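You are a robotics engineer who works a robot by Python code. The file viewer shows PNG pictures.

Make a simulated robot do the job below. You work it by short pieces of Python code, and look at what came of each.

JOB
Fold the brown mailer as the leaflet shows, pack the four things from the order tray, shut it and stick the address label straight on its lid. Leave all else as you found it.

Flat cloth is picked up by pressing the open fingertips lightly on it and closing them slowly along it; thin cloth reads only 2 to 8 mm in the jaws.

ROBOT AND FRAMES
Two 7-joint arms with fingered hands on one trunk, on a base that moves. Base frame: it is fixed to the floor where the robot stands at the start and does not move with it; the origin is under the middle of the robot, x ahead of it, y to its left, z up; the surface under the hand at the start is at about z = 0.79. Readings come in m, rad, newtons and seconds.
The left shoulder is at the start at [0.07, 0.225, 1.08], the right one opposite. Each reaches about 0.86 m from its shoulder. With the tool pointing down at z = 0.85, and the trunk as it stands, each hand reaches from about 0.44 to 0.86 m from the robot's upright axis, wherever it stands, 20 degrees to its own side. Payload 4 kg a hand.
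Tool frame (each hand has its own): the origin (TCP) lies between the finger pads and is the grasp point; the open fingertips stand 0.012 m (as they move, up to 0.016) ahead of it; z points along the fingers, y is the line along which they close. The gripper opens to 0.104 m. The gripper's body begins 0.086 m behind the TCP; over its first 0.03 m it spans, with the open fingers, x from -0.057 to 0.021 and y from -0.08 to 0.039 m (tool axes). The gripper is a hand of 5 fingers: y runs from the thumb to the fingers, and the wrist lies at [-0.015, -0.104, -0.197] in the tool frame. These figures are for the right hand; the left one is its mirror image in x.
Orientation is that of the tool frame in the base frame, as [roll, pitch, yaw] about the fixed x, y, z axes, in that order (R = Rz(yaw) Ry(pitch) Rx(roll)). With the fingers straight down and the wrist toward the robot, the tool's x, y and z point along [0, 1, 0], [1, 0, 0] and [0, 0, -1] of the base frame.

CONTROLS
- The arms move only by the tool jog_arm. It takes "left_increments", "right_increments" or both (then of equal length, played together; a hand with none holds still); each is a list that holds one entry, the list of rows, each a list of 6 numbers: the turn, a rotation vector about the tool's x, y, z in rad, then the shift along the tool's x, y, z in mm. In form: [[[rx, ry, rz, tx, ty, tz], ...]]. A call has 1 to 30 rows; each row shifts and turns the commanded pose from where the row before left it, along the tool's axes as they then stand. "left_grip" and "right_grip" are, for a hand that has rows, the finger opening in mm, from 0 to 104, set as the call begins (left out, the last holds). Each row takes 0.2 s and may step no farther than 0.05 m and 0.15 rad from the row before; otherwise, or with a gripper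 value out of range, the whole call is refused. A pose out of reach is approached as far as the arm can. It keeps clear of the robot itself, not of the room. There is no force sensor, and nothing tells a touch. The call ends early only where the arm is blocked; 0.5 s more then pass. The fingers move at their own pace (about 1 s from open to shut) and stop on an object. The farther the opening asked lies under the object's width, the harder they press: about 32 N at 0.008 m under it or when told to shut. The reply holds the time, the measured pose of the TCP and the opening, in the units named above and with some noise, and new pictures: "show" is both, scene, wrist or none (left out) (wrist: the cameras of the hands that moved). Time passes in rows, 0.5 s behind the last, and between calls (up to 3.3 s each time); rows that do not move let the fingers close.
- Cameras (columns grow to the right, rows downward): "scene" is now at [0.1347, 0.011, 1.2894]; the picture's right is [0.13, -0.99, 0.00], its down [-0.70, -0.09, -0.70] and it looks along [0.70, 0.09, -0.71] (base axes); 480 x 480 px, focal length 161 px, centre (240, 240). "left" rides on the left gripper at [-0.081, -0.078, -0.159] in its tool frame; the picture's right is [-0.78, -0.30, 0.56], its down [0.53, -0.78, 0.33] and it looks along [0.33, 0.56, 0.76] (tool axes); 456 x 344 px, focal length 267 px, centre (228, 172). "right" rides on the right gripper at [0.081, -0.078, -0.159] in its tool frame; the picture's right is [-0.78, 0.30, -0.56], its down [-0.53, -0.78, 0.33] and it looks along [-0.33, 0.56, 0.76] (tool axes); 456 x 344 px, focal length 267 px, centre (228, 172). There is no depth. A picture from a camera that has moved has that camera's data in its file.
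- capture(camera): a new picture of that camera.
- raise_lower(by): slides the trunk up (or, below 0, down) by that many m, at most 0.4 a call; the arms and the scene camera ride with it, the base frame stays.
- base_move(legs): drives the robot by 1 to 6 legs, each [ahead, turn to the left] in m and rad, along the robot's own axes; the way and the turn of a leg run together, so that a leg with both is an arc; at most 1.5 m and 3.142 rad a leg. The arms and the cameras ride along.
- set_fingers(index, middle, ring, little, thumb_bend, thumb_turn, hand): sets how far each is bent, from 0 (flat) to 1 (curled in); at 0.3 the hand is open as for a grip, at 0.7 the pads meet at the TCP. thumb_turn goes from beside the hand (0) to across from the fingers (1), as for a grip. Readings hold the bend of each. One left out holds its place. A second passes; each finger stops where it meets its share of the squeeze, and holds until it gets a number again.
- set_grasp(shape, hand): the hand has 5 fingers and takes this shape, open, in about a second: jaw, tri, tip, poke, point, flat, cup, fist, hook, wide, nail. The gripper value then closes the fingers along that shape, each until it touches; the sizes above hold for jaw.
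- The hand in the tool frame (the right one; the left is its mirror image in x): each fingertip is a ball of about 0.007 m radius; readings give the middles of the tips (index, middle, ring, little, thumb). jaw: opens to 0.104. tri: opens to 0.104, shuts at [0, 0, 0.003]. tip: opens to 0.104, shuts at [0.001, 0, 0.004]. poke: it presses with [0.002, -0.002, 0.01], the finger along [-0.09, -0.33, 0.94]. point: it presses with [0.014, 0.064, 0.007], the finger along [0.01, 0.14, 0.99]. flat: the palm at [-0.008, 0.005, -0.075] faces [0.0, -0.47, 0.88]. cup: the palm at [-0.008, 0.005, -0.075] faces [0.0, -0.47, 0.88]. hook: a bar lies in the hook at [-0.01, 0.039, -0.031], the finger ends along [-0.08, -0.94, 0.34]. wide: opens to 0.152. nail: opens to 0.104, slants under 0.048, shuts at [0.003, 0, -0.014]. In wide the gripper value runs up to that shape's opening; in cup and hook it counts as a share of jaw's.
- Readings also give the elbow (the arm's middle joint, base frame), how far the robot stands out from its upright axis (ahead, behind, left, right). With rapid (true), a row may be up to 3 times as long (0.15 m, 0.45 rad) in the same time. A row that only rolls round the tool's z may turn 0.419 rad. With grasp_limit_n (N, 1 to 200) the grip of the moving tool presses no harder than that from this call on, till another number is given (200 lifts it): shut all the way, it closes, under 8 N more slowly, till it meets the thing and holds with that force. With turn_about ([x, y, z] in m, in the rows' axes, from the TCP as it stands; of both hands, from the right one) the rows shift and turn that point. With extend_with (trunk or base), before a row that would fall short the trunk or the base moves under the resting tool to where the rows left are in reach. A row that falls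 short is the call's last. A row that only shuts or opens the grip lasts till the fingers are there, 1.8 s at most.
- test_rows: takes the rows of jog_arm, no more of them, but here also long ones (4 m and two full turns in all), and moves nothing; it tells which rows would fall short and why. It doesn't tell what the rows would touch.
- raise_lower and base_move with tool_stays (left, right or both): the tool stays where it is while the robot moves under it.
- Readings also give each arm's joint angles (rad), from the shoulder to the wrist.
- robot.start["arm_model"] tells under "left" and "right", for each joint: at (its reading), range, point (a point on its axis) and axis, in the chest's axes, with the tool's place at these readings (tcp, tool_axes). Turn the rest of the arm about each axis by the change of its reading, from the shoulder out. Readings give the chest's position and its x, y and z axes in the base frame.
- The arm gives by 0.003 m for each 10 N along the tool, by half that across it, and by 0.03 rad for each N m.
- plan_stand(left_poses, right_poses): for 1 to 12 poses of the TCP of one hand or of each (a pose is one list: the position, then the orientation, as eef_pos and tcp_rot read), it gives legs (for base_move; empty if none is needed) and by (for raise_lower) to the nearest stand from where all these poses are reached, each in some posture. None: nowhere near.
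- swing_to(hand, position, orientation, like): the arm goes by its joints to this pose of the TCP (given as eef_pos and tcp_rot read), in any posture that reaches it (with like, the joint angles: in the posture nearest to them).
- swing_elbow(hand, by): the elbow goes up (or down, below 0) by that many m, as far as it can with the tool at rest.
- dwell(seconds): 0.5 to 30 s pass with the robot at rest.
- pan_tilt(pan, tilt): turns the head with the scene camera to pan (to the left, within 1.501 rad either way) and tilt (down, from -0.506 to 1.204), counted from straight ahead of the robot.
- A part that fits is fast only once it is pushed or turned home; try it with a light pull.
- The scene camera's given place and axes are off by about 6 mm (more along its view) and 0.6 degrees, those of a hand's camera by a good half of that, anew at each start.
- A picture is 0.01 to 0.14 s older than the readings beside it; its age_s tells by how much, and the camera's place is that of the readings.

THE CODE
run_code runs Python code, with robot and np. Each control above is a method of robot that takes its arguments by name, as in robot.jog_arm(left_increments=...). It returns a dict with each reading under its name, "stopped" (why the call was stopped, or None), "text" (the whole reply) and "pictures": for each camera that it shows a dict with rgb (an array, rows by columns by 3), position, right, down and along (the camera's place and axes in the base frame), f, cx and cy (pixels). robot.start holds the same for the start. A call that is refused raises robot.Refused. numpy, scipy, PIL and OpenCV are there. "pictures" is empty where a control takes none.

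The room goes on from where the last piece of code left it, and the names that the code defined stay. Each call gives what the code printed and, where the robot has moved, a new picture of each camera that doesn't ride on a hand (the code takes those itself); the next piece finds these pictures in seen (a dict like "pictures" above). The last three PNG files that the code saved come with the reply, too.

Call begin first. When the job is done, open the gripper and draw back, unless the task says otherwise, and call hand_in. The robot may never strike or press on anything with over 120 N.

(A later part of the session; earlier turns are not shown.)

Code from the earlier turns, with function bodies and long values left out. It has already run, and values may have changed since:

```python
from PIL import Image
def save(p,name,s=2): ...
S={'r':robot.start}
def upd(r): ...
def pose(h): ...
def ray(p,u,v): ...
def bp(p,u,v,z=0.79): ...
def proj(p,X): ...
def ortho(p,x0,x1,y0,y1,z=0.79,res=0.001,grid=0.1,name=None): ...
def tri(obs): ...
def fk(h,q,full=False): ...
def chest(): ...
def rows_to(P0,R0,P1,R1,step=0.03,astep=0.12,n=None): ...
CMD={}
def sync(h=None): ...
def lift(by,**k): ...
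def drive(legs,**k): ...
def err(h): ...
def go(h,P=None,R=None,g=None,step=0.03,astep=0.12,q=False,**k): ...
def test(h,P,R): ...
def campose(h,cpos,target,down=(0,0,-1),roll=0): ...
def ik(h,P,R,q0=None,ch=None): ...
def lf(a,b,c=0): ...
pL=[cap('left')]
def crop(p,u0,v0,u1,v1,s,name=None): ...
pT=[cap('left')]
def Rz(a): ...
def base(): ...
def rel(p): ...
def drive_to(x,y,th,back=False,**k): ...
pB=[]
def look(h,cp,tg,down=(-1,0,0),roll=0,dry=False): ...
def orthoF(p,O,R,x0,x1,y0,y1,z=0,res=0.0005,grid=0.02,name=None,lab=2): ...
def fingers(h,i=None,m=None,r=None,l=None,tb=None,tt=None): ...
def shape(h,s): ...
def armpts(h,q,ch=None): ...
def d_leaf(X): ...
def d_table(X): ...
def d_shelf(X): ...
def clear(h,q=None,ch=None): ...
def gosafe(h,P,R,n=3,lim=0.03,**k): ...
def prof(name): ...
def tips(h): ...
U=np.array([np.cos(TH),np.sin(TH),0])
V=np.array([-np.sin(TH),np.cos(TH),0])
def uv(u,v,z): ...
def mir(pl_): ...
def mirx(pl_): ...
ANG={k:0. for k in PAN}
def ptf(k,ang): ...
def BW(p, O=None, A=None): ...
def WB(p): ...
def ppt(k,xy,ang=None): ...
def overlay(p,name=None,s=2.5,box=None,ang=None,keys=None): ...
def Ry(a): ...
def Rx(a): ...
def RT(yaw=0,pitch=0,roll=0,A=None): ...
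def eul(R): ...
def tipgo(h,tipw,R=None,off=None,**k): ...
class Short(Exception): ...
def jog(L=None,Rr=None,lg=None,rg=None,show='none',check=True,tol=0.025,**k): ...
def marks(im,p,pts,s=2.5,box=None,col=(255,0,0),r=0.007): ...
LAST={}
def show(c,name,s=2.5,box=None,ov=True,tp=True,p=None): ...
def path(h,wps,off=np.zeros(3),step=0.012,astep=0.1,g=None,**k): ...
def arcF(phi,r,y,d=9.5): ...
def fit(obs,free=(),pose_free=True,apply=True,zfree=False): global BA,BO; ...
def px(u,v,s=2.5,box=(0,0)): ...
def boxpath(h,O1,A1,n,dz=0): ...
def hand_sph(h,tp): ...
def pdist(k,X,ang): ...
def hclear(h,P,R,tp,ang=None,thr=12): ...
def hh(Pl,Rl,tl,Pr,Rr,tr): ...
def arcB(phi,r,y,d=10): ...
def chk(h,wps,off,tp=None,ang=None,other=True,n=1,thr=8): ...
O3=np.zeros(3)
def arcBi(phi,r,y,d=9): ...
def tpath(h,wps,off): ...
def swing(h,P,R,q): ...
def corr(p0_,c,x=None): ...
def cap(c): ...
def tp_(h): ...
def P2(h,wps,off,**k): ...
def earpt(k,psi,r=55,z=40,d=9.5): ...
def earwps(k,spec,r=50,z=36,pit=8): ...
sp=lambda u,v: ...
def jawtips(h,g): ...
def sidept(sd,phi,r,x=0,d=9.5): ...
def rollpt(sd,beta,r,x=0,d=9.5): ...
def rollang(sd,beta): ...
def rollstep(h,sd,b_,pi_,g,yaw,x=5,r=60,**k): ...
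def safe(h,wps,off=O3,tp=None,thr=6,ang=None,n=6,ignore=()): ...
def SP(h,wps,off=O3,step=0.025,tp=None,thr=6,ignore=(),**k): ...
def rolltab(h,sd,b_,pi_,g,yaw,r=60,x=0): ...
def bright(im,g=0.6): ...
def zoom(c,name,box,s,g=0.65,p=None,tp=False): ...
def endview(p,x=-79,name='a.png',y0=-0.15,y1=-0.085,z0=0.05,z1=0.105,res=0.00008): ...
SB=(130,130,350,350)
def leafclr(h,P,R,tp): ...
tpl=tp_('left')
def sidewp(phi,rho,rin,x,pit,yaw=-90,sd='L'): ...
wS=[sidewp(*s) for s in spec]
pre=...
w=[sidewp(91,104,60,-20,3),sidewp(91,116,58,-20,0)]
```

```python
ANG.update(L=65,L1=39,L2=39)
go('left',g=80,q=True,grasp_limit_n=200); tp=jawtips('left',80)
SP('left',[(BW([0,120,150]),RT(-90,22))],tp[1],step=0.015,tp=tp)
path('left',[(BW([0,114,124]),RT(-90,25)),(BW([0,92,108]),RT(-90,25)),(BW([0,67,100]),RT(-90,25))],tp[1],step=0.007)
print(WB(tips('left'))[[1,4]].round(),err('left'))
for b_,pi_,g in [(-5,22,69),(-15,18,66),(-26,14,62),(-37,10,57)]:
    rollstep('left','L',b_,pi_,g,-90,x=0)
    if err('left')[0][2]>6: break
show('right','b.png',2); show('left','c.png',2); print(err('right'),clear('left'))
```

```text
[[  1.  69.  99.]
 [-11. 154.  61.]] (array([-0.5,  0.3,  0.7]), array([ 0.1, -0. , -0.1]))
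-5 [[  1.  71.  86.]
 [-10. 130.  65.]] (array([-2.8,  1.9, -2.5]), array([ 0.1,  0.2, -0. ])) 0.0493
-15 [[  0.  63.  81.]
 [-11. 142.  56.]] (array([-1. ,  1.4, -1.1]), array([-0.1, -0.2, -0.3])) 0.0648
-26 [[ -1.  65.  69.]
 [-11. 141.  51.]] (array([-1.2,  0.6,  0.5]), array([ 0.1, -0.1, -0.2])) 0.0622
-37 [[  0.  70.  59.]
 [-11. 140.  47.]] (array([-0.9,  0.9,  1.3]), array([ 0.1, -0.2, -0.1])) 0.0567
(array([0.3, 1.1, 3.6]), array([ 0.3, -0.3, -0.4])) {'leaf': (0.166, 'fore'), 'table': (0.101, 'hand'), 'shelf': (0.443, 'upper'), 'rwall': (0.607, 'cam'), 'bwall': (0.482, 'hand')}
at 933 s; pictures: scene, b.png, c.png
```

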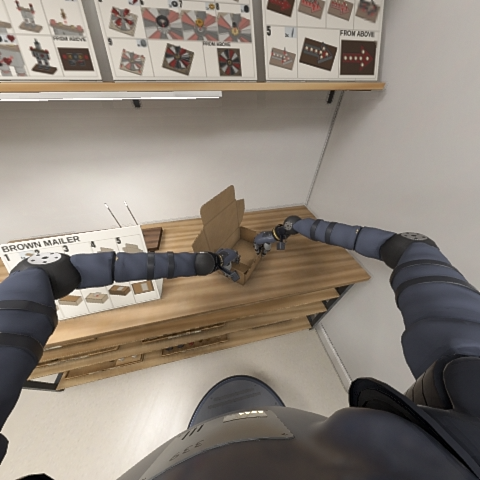

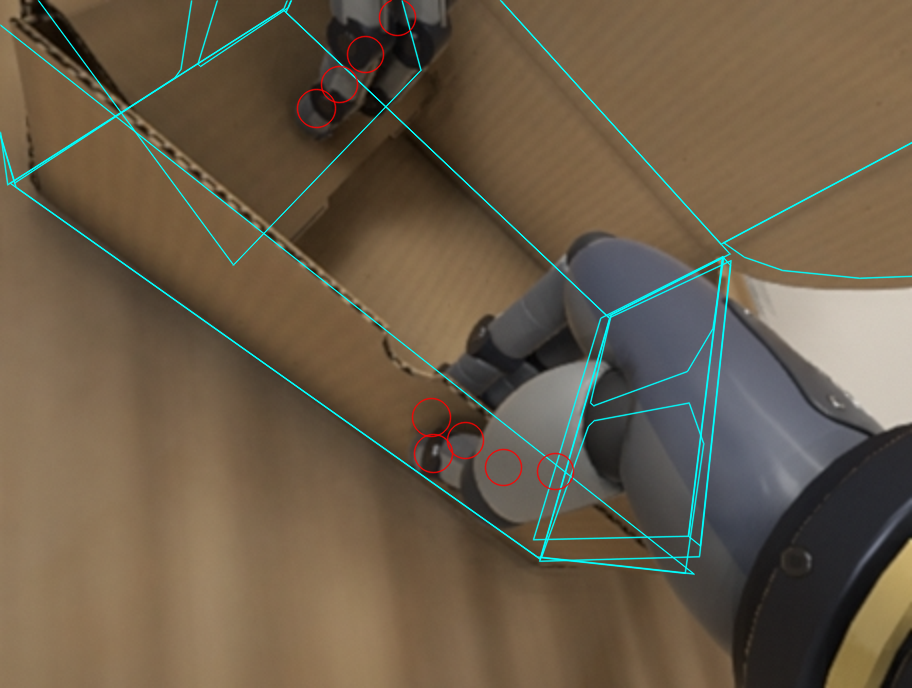

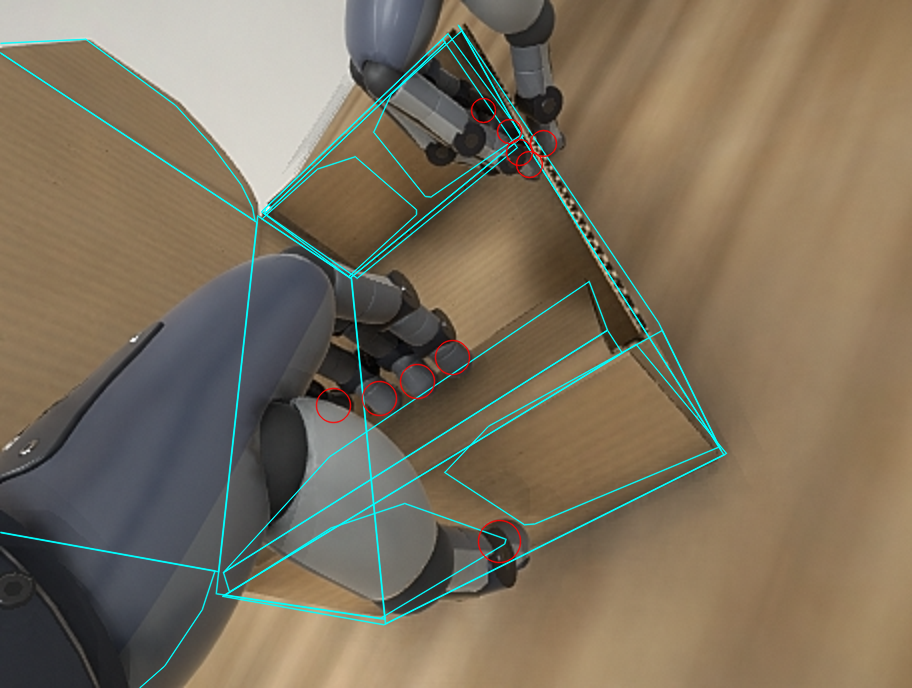

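```python
for b_,pi_,g,r_ in [(-50,8,50,64),(-62,4,42,68)]:
    rollstep('left','L',b_,pi_,g,-90,x=8,r=r_,grasp_limit_n=6)
    if err('left')[0][2]>6: raise Short('load')
path('left',[(BW([2,122,23]),RT(-90,0))],O3,step=0.005,g=22,grasp_limit_n=5); upd(robot.dwell(seconds=0.6))
print(WB(tips('left')).round(1)[[0,1,4]].tolist(),S['r']['left_gripper_width'],err('left'))
path('left',[(BW([2,124,16]),RT(-90,0))],O3,step=0.003); upd(robot.dwell(seconds=0.5))
print(WB(tips('left')).round(1)[[0,1,4]].tolist(),S['r']['left_gripper_width'],err('left'))
for F in (8,18,32):
    jog(L=[[0,0,0,0,0,0]]*3,lg=0,grasp_limit_n=F); upd(robot.dwell(seconds=0.7))
    print(F,WB(tips('left')).round(1)[[0,1,4]].tolist(),S['r']['left_gripper_width'],err('left'))
ANG.update(L=90,L1=88,L2=92)
show('right','b.png',2); show('left','c.png',2)
```

```text
-50 [[  7.  74.  43.]
 [ -4. 139.  36.]] (array([-0.9, -0.7,  1.2]), array([-0.2, -0.2, -0.4])) 0.05
-62 [[ 10.  82.  30.]
 [ -2. 134.  26.]] (array([-0.3,  2.7, -0.3]), array([-0.1, -0.2, -0. ])) 0.0407
[[-5.2, 93.0, 19.2], [12.5, 92.6, 20.0], [1.6, 133.7, 22.6]] 0.0341 (array([ 1.4, -0.9,  0.5]), array([-0.3, -0.4, -0.5]))
[[-4.1, 94.7, 16.4], [13.5, 93.6, 16.5], [2.4, 136.0, 19.3]] 0.0344 (array([1.4, 0. , 4.2]), array([-0.1, -0.5, -0.3]))
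8 [[-3.5, 96.2, 15.2], [11.8, 94.6, 17.2], [1.9, 135.1, 19.1]] 0.0339 (array([1.2, 0. , 3.8]), array([-0.1, -0.5, -0.3]))
18 [[-3.5, 99.2, 15.8], [13.9, 98.3, 17.0], [1.4, 133.1, 19.3]] 0.0301 (array([0.4, 0.2, 3.5]), array([-0.1, -0.5, -0.3]))
32 [[-5.0, 112.5, 14.4], [14.2, 111.7, 13.6], [2.4, 130.4, 17.7]] 0.0163 (array([-3.1,  2. ,  0.9]), array([ 0.2,  0. , -0.1]))
at 944 s; pictures: scene, b.png, c.png
```

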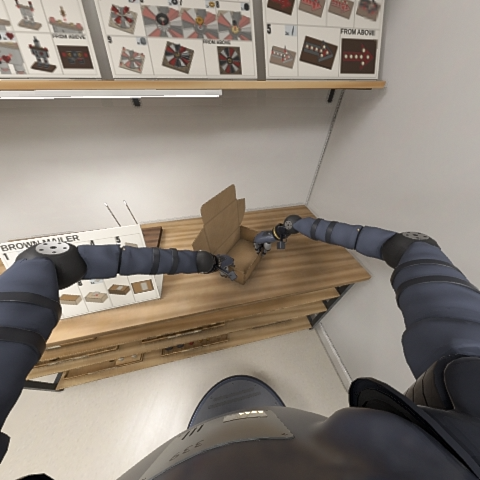

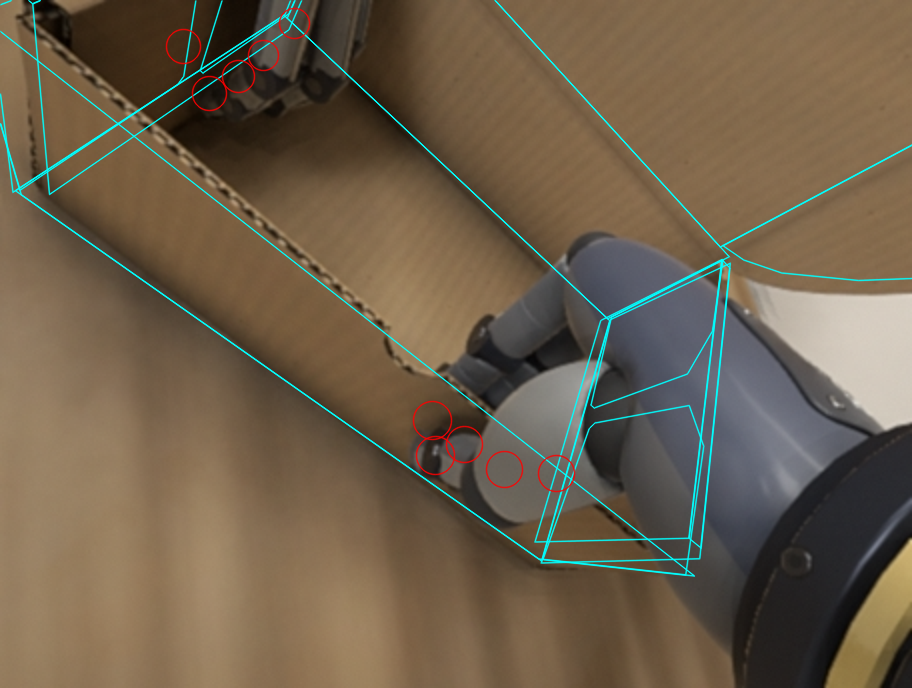

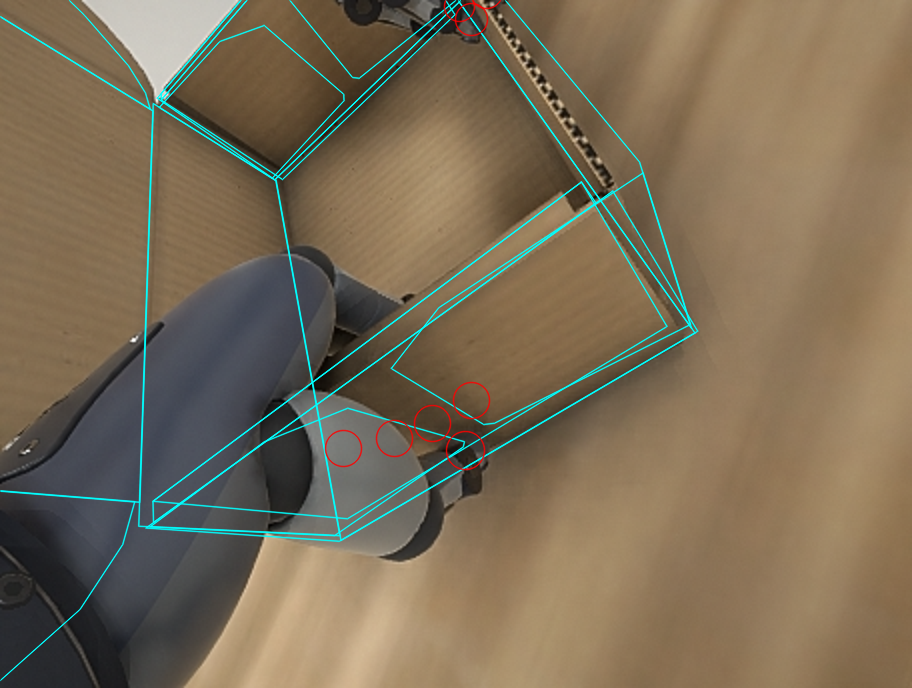

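```python
upd(robot.dwell(seconds=1.0)); print(WB(tips('left')).round(1)[[0,1,4]].tolist(),S['r']['left_gripper_width'],err('left'))
zoom('right','a.png',(0,0,200,130),4.5)
jog(L=[[0,0,0,0,0,0]]*3,lg=55); upd(robot.dwell(seconds=0.7))
print(WB(tips('left')).round(1)[[0,1,4]].tolist(),S['r']['left_gripper_width'],err('left'))
zoom('right','b.png',(0,0,200,130),4.5); show('left','c.png',2,ov=False)
```

```text
[[-5.1, 112.4, 14.4], [13.9, 111.8, 14.9], [2.3, 130.3, 17.7]] 0.0163 (array([-3. ,  1.9,  0.9]), array([ 0.2,  0. , -0.2]))
[[-4.0, 90.7, 11.3], [13.6, 90.9, 12.2], [2.1, 159.7, 11.6]] 0.0537 (array([-0.9,  0.7, -0.7]), array([-0. ,  0.2,  0. ]))
at 948 s; pictures: scene, a.png, b.png, c.png
```

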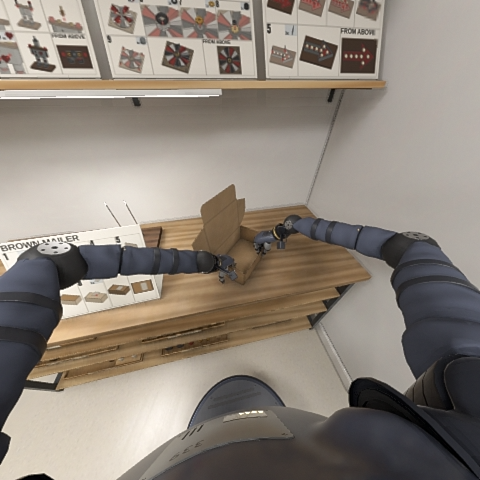

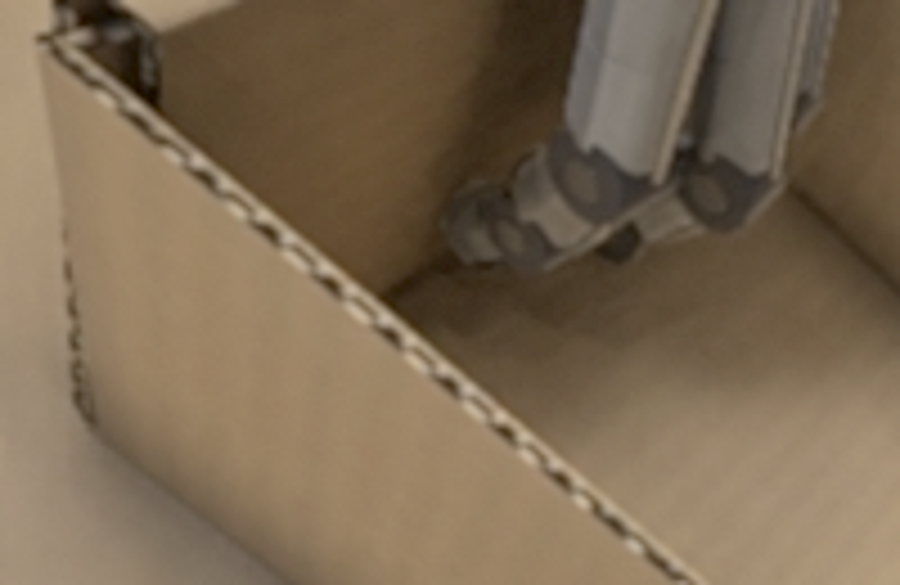

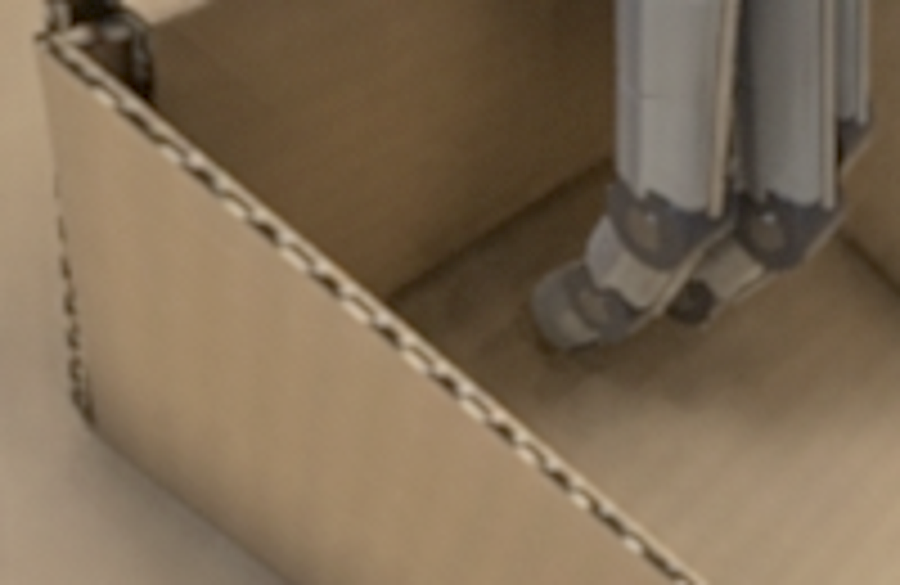

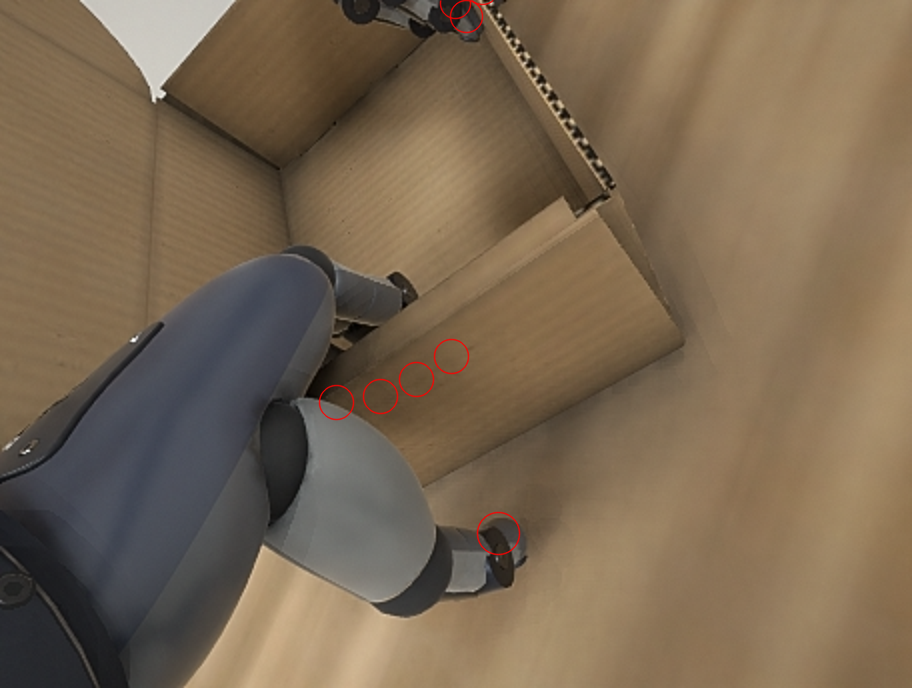

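```python
ANG.update(L=90,L1=90,L2=90,FL=90,BL=90)
go('left',g=70,q=True); P,R=CMD['left']; go('left',P+[0,0,0.12],step=0.02)
Rl=RT(-50,10,A=0); Pl=uv(0.44,-0.42,1.15)
w=[(BW([-20,190,200]),RT(-100,5)),(Pl,Rl)]
chk('left',w,O3); print(tpath('left',w,O3))
SP('left',w,O3,step=0.03,thr=5)
go('right',CMD['right'][0]+[0,0,0.005],step=0.003)
O1=uv(0.53,-0.68,0.793); A1=np.radians(12)
w=boxpath('right',O1,A1,10)
print(tpath('right',w,O3))
path('right',w,O3,step=0.012,astep=0.05); BO,BA=O1,A1
upd(robot.dwell(seconds=0.5))
go('right',g=50); P,R=CMD['right']; go('right',P+[0,0,0.10],step=0.02)
show('scene','a.png',3.5,SB); show('right','b.png',2); show('left','c.png',2); print(clear('left'),clear('right'))
```

```text
left at [ 0.6536 -0.3733  0.9276] err [-3.5 -0.3 -1.4] [0.1 0.1 0. ] w 0.0738
0 [-20. 190. 200.] {}   
1 [ 91. 263. 357.] {}   
every row is in reach
right at [ 0.7755 -0.5082  0.8389] err [ 0.1  0.7 -1.1] [-0.   0.1 -0.3] w 0.0
max u 0.772, v from -0.883 to -0.455
every row is in reach
right at [ 0.6594 -0.5046  0.8388] err [-0.4 -0.6 -1.2] [ 0.2 -0.3 -0.1] w 0.0494
right at [ 0.6581 -0.5041  0.9378] err [-1.7 -0.1 -2.2] [ 0.2 -0.3 -0.1] w 0.0498
{'leaf': (0.19, 'hand'), 'table': (0.398, 'hand'), 'shelf': (0.323, 'hand'), 'rwall': (0.804, 'hand'), 'bwall': (0.514, 'hand')} {'leaf': (0.353, 'cam'), 'table': (0.192, 'hand'), 'shelf': (0.453, 'hand'), 'rwall': (0.17, 'upper'), 'bwall': (0.533, 'hand')}
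at 961 s; pictures: scene, a.png, b.png, c.png
```

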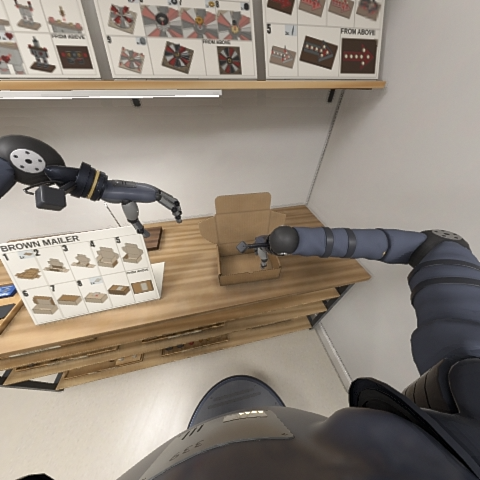

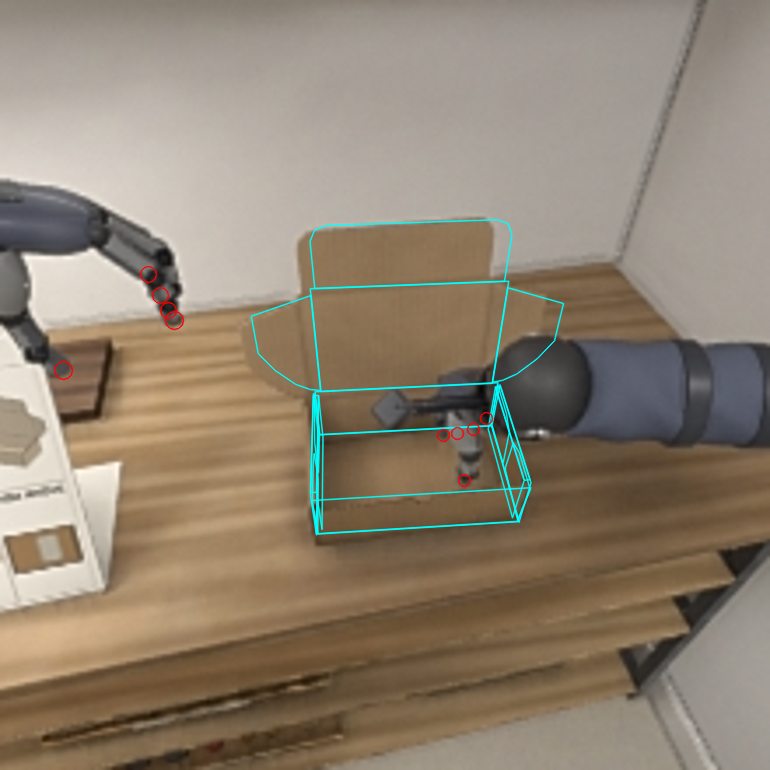

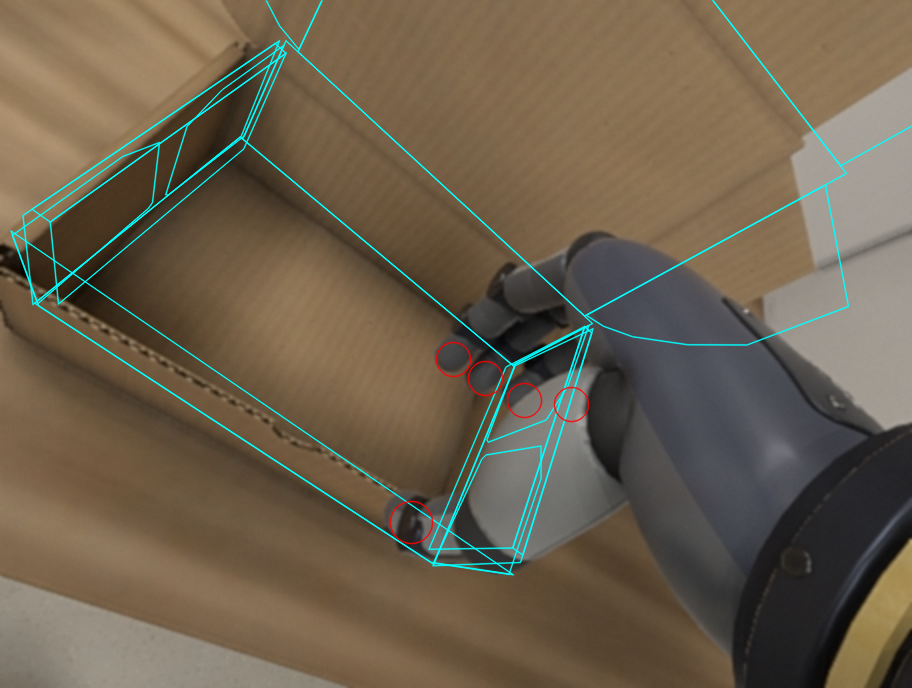

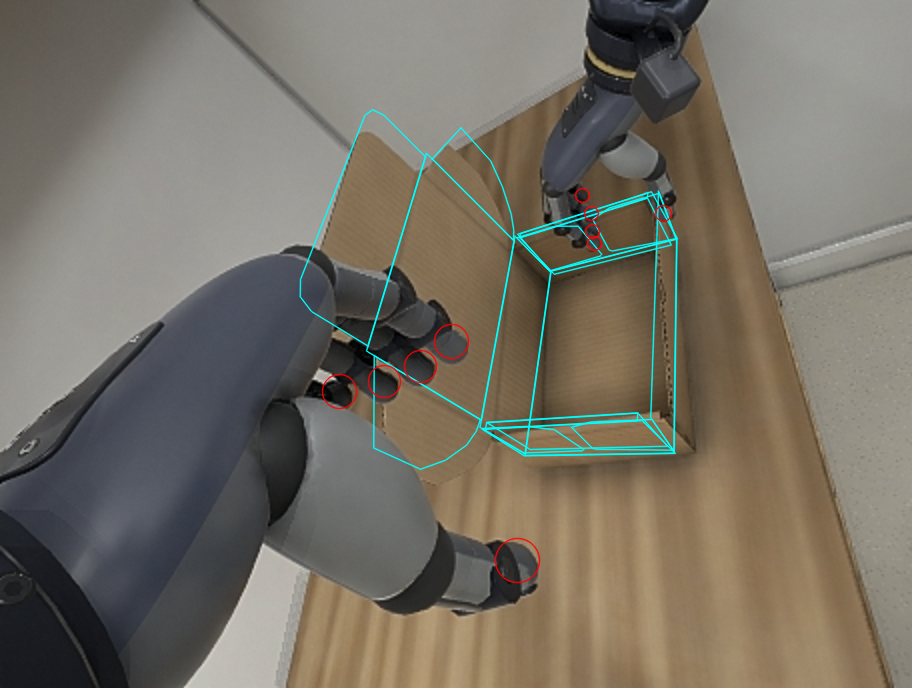

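```python
p=LAST['left']; pr=LAST['right']
obs=[(p,'base',(-84,129),px(694,452,2)),(p,'base',(84,129),px(538,465,2)),(p,'base',(81,-121),px(548,279,2)),(p,'F',(-165.5,126),px(668,413,2)),(p,'F',((-165.5,-126),(-165.5,126)),px(662,260,2)),(p,'lid',(326,-118),px(421,170,2)),
     (pr,'base',(81,121),px(232,165,2)),(pr,'base',(81,-121),px(482,380,2))]
fit(obs,free=('F','B','lid')); print(BO@U,BO@V,np.degrees(BA))
show('left','c.png',2,p=p)
print(type(pT),type(pL),type(pB))
for nm,pp in (('a.png',pT),):
    pp=pp if isinstance(pp,dict) and 'rgb' in pp else list(pp.values())[0] if isinstance(pp,dict) else pp[0]
    Image.fromarray(np.array(crop(pp,0,0,pp['rgb'].shape[1],pp['rgb'].shape[0],2))).save(nm); print(pp['position'])
    ortho(pp,0.18,0.60,0.32,0.74,z=0.81,res=0.0005,grid=0.05,name='b.png')
```

```text
shift [-16.9  -2.5   1.3  -0. ] {'F': np.float64(89.3), 'B': np.float64(56.5), 'lid': np.float64(33.9)} res [ 2.1  0.3 -0.1 -3.3  5.9 -2.5 -1.2  1.1  1.5 -0.  -0.  -3.2 -4.   8.5 -3.3]
0.5132583419107889 -0.6764754284745935 13.287917669501606
<class 'list'> <class 'list'> <class 'list'>
[0.2212 0.6197 1.1283]
at 961 s; pictures: c.png, a.png, b.png
```

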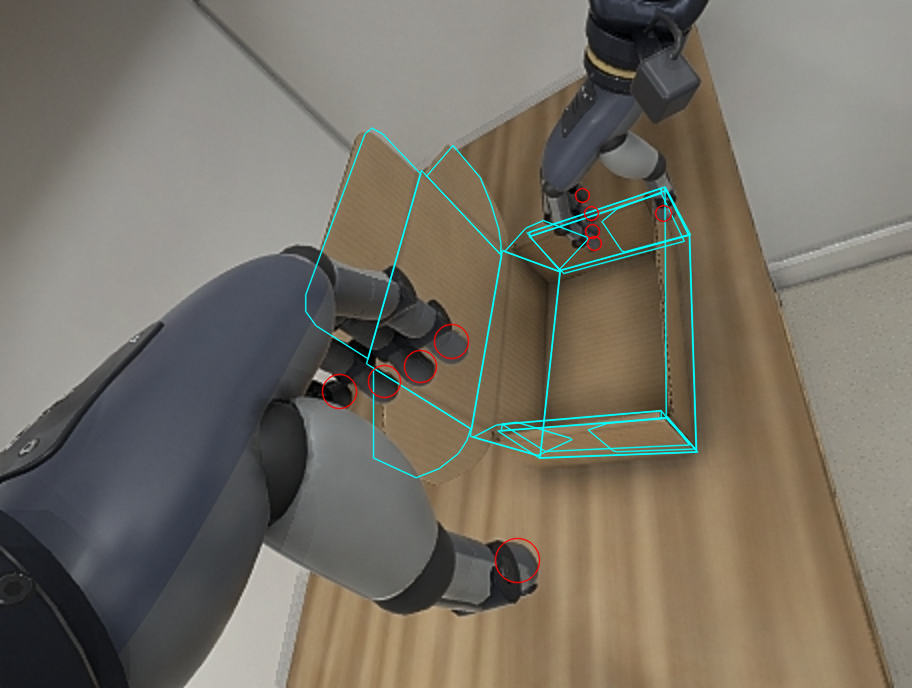

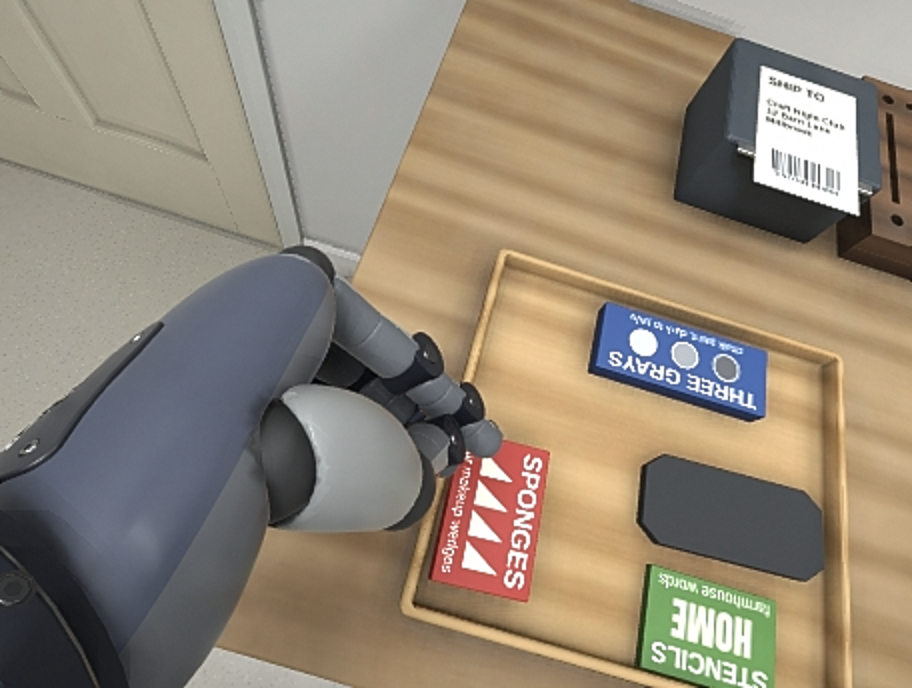

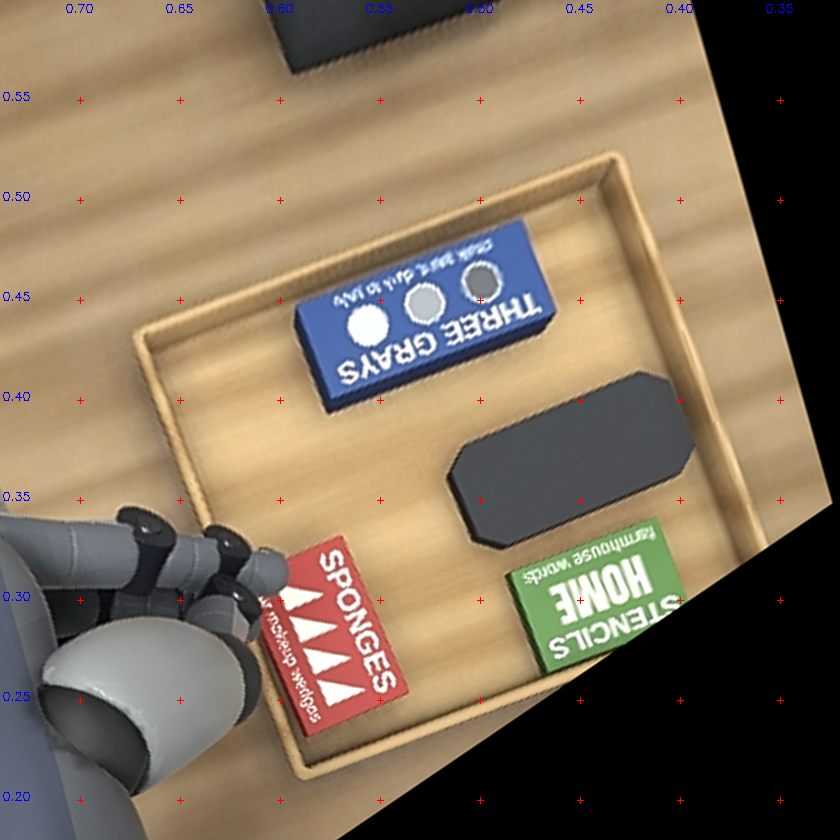

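```python
ANG.update(B=87,lid=0,F=86)
obs=[(p,'base',(-84,129),px(694,452,2)),(p,'base',(81,-121),px(548,279,2)),(p,'F',(-165.5,126),px(668,413,2)),(p,'F',((-165.5,-126),(-165.5,126)),px(662,260,2)),(p,'lid',(326,-118),px(421,170,2)),
     (pr,'base',(81,121),px(232,165,2)),(pr,'base',(81,-121),px(482,380,2))]
fit(obs,free=('F','lid')); print(BO@U,BO@V,np.degrees(BA))
show('left','c.png',2,p=p)
```

```text
shift [-0.4 -0.5 -0.1  0. ] {'F': np.float64(89.5), 'lid': np.float64(-12.1)} res [ 2.2  0.2  6.2 -2.7 -1.3  1.   1.6 -2.6 -2.7 -2.9 -3.7  8.6 -2.8]
0.5127357306642227 -0.6767705045246726 13.160015227298313
at 961 s; pictures: c.png
```

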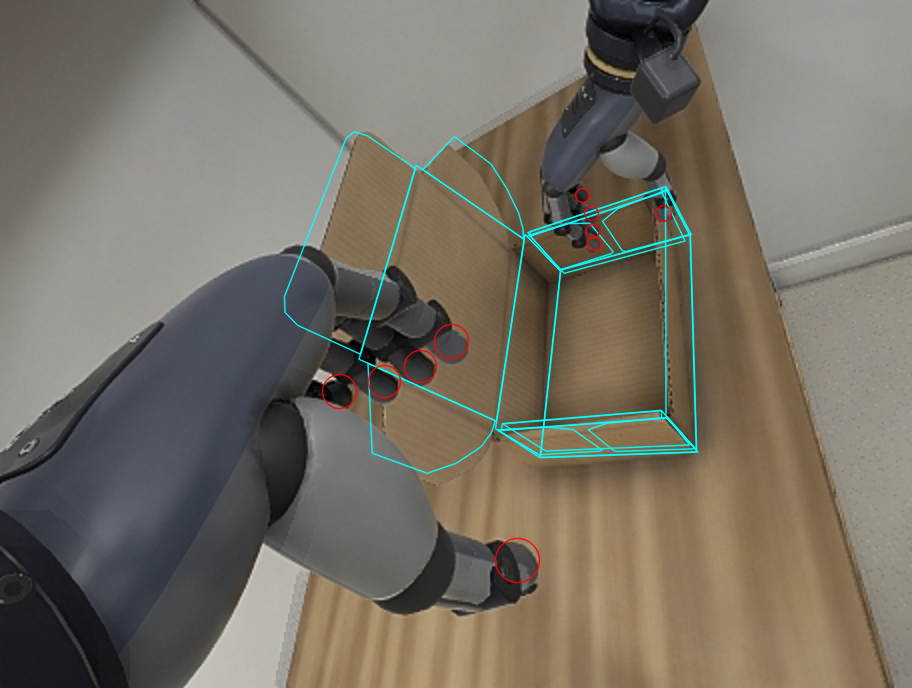

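```python
ANG.update(B=87,lid=-3,F=87); BA+=np.radians(2.5)
def relR(yaw,pitch): return RT(yaw+np.degrees(base()[1]),pitch,A=0)
def travel(h,z=1.16,pit=8):
    s=1 if h=='left' else -1
    return rel([0.47,0.19*s,z]),relR(-25*s,pit)
lift(0.10)
for h in ('right','left'):
    P,R=travel(h); q,e1,e2=ik(h,P,R); print(h,np.round(q,2),e1,e2,clear(h,q))
    if h=='right': SP(h,[(CMD[h][0]+Rz(BA)@np.array([-0.04,0,0.06]),None),(P,R)],O3,step=0.035)
    else: SP(h,[(P,R)],O3,step=0.035)
print(S['r']['stands out'],S['r']['left_elbow'],S['r']['right_elbow'],S['r']['chest position'])
r=upd(robot.pan_tilt(pan=1.3,tilt=0.7)); show('scene','a.png',2,ov=False)
```

```text
right [ 1.55  1.2  -1.38  2.32  1.15 -1.1   0.78] 4.7206699461593265e-06 4.1585029517818e-05 {'leaf': (0.478, 'hand'), 'table': (0.412, 'hand'), 'shelf': (0.369, 'hand'), 'rwall': (0.118, 'upper'), 'bwall': (0.568, 'hand')}
left [ 1.87  1.21 -1.75  2.32  1.17 -0.99  0.83] 9.515594585350324e-06 9.873333872428174e-05 {'leaf': (0.216, 'hand'), 'table': (0.412, 'hand'), 'shelf': (0.363, 'hand'), 'rwall': (0.832, 'cam'), 'bwall': (0.562, 'hand')}
[0.537, 0.27, 0.597, 0.593] [0.1318, 0.0473, 1.3626] [0.4995, -0.9377, 1.2994] [0.128, -0.5088, 1.2991]
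at 969 s; pictures: scene, a.png
```

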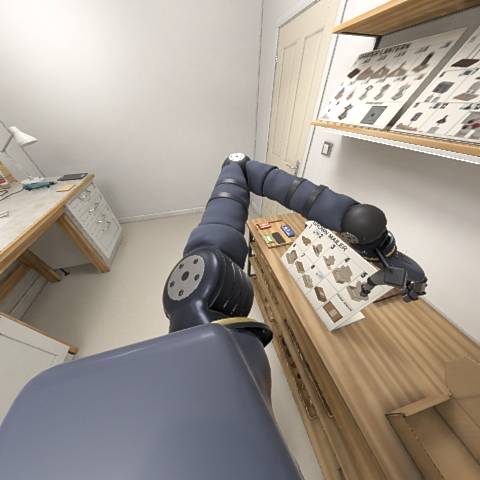

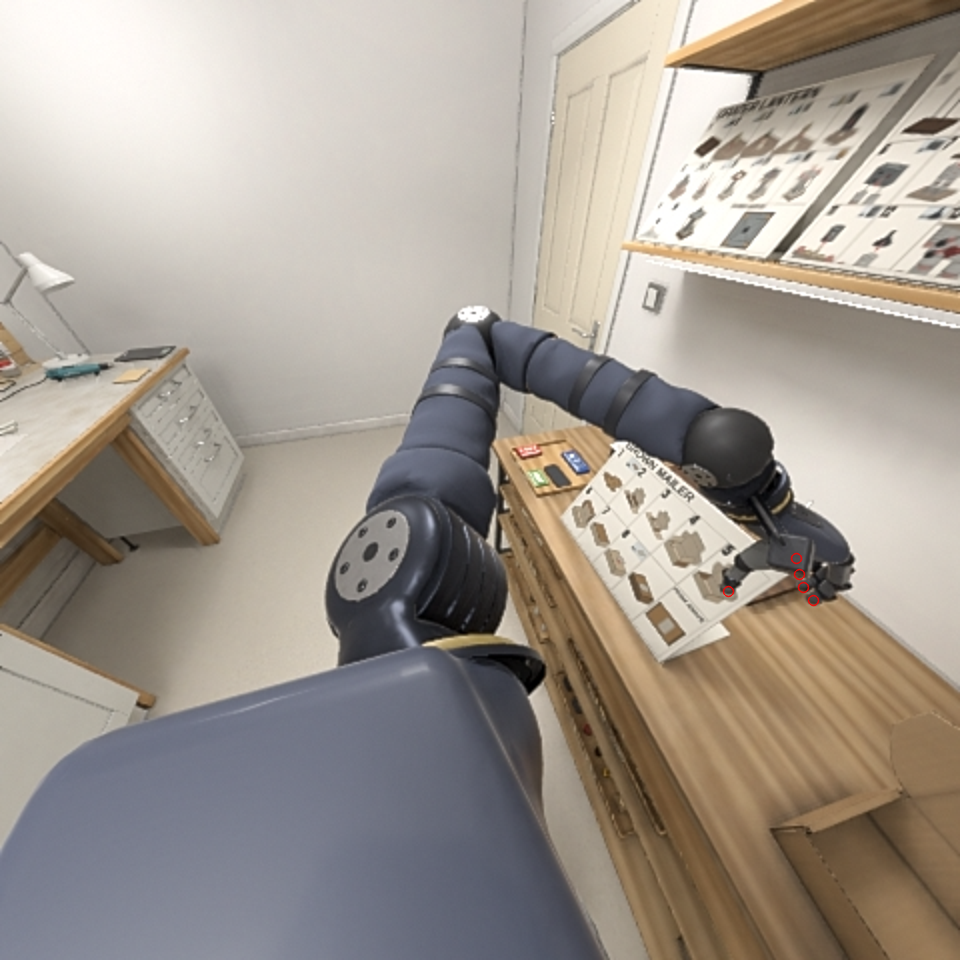

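```python
BOXSTAND=(base()[0].copy(),base()[1])
X=uv(-0.07,0.30,0)
upd(robot.pan_tilt(pan=0.0,tilt=0.8))
r=drive_to(X[0],X[1],np.radians(20.4)); print(r.get('stopped'))
print(clear('left'),clear('right'))
show('scene','a.png',3.5,(130,130,350,350),ov=False); show('left','b.png',2,ov=False); show('right','c.png',2,ov=False)
```

```text
base [-0.1737, 0.269, 0.38]
None
{'leaf': (0.453, 'hand'), 'table': (0.414, 'hand'), 'shelf': (0.382, 'hand'), 'rwall': (1.684, 'cam'), 'bwall': (0.583, 'hand')} {'leaf': (0.223, 'hand'), 'table': (0.416, 'hand'), 'shelf': (0.371, 'hand'), 'rwall': (0.963, 'upper'), 'bwall': (0.572, 'hand')}
at 983 s; pictures: scene, a.png, b.png, c.png
```

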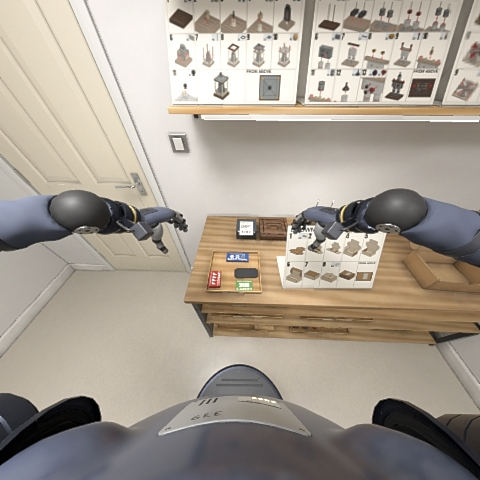

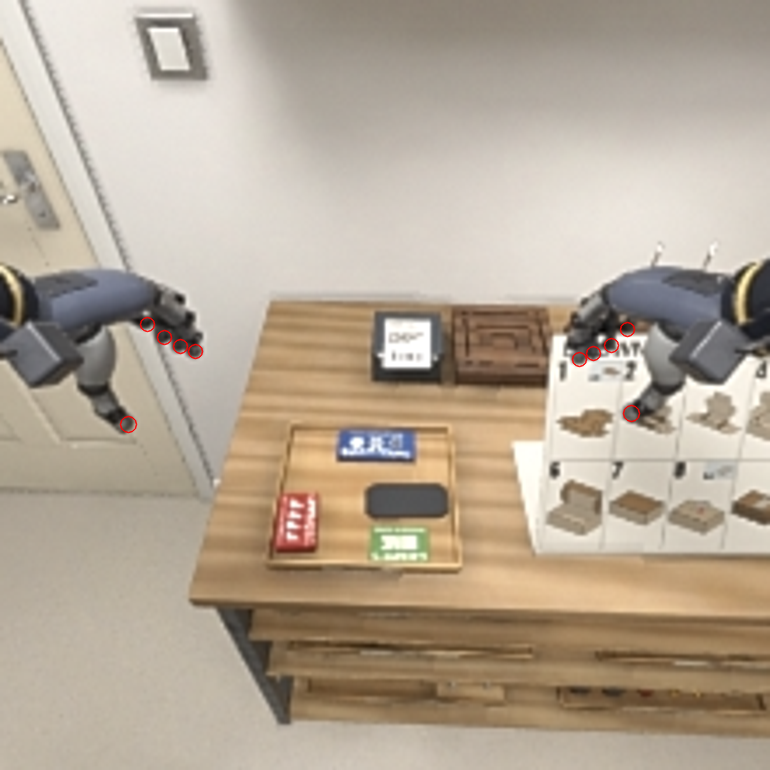

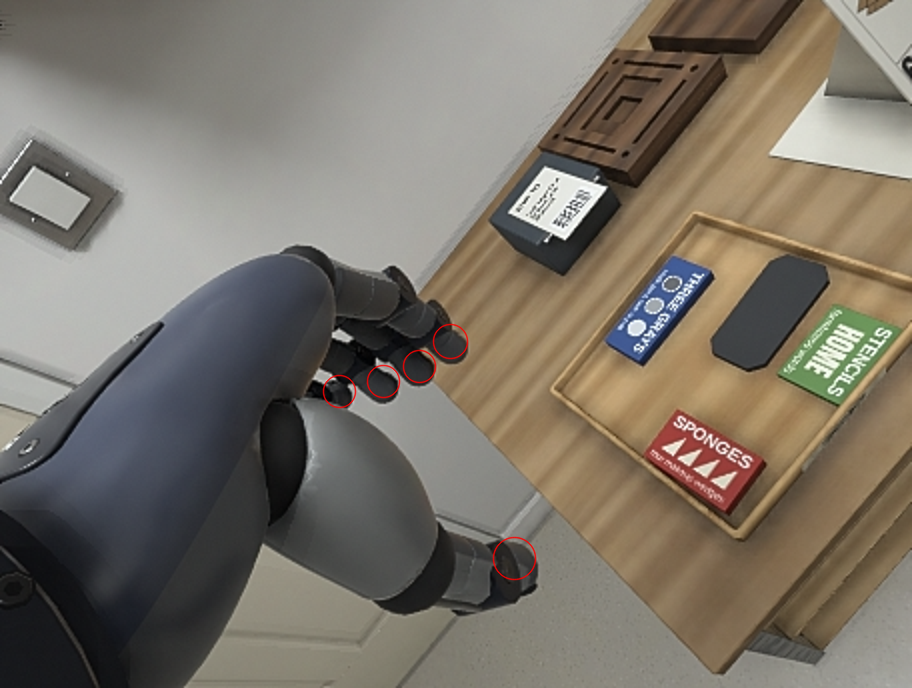

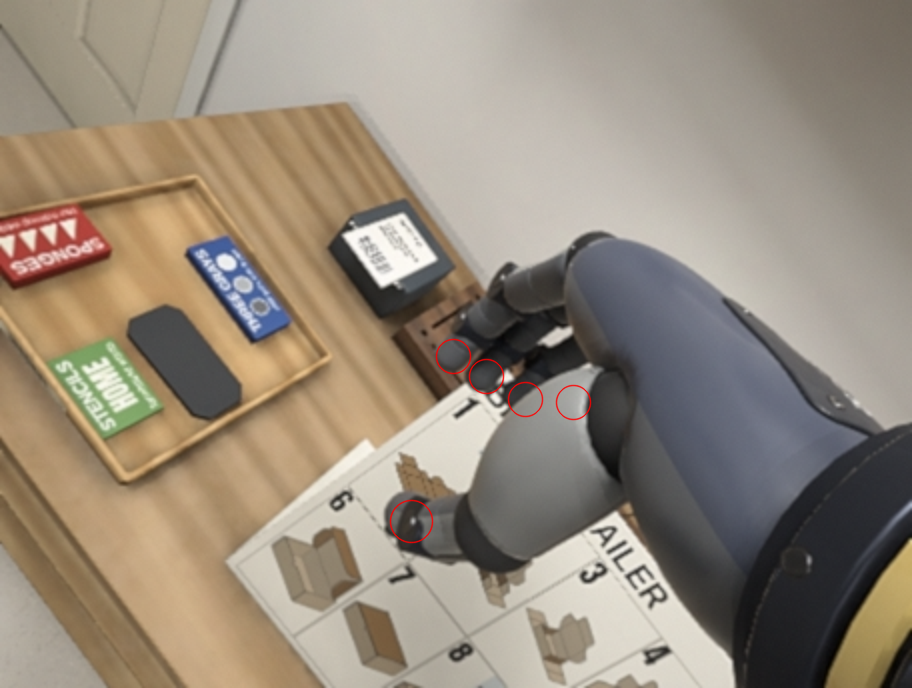

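```python
lift(-0.05)
PT_=[]
for P,R in [(uv(0.50,0.47,0.96),RT(-12,5,A=0)),(uv(0.47,0.36,0.93),RT(25,22,A=0))]:
    q,e1,e2=ik('left',P,R); print(np.round(q,2),e1,e2,clear('left',q),hh(P,R,tp_('left'),*pose('right'),tp_('right')))
    SP('left',[(P,R)],O3,step=0.03); upd(robot.dwell(seconds=0.5)); PT_.append(cap('left'))
for p,nm in zip(PT_,('a.png','b.png')): Image.fromarray(np.array(crop(p,156,0,456,344,3))).save(nm)
```

```text
[ 1.68  0.81 -2.05  1.82  1.   -0.54  0.79] 3.855462611175544e-06 9.900072577386573e-06 {'leaf': (0.332, 'hand'), 'table': (0.213, 'hand'), 'shelf': (0.391, 'fore'), 'rwall': (1.651, 'cam'), 'bwall': (0.471, 'hand')} (264, 'cam', 'idx')
[ 1.34  0.39 -1.91  1.95  0.19 -1.53  1.9 ] 5.781069291024117e-06 6.792966486010026e-05 {'leaf': (0.217, 'cam'), 'table': (0.173, 'hand'), 'shelf': (0.462, 'upper'), 'rwall': (1.469, 'cam'), 'bwall': (0.537, 'hand')} (121, 'cam', 'idx')
at 990 s; pictures: scene, a.png, b.png
```

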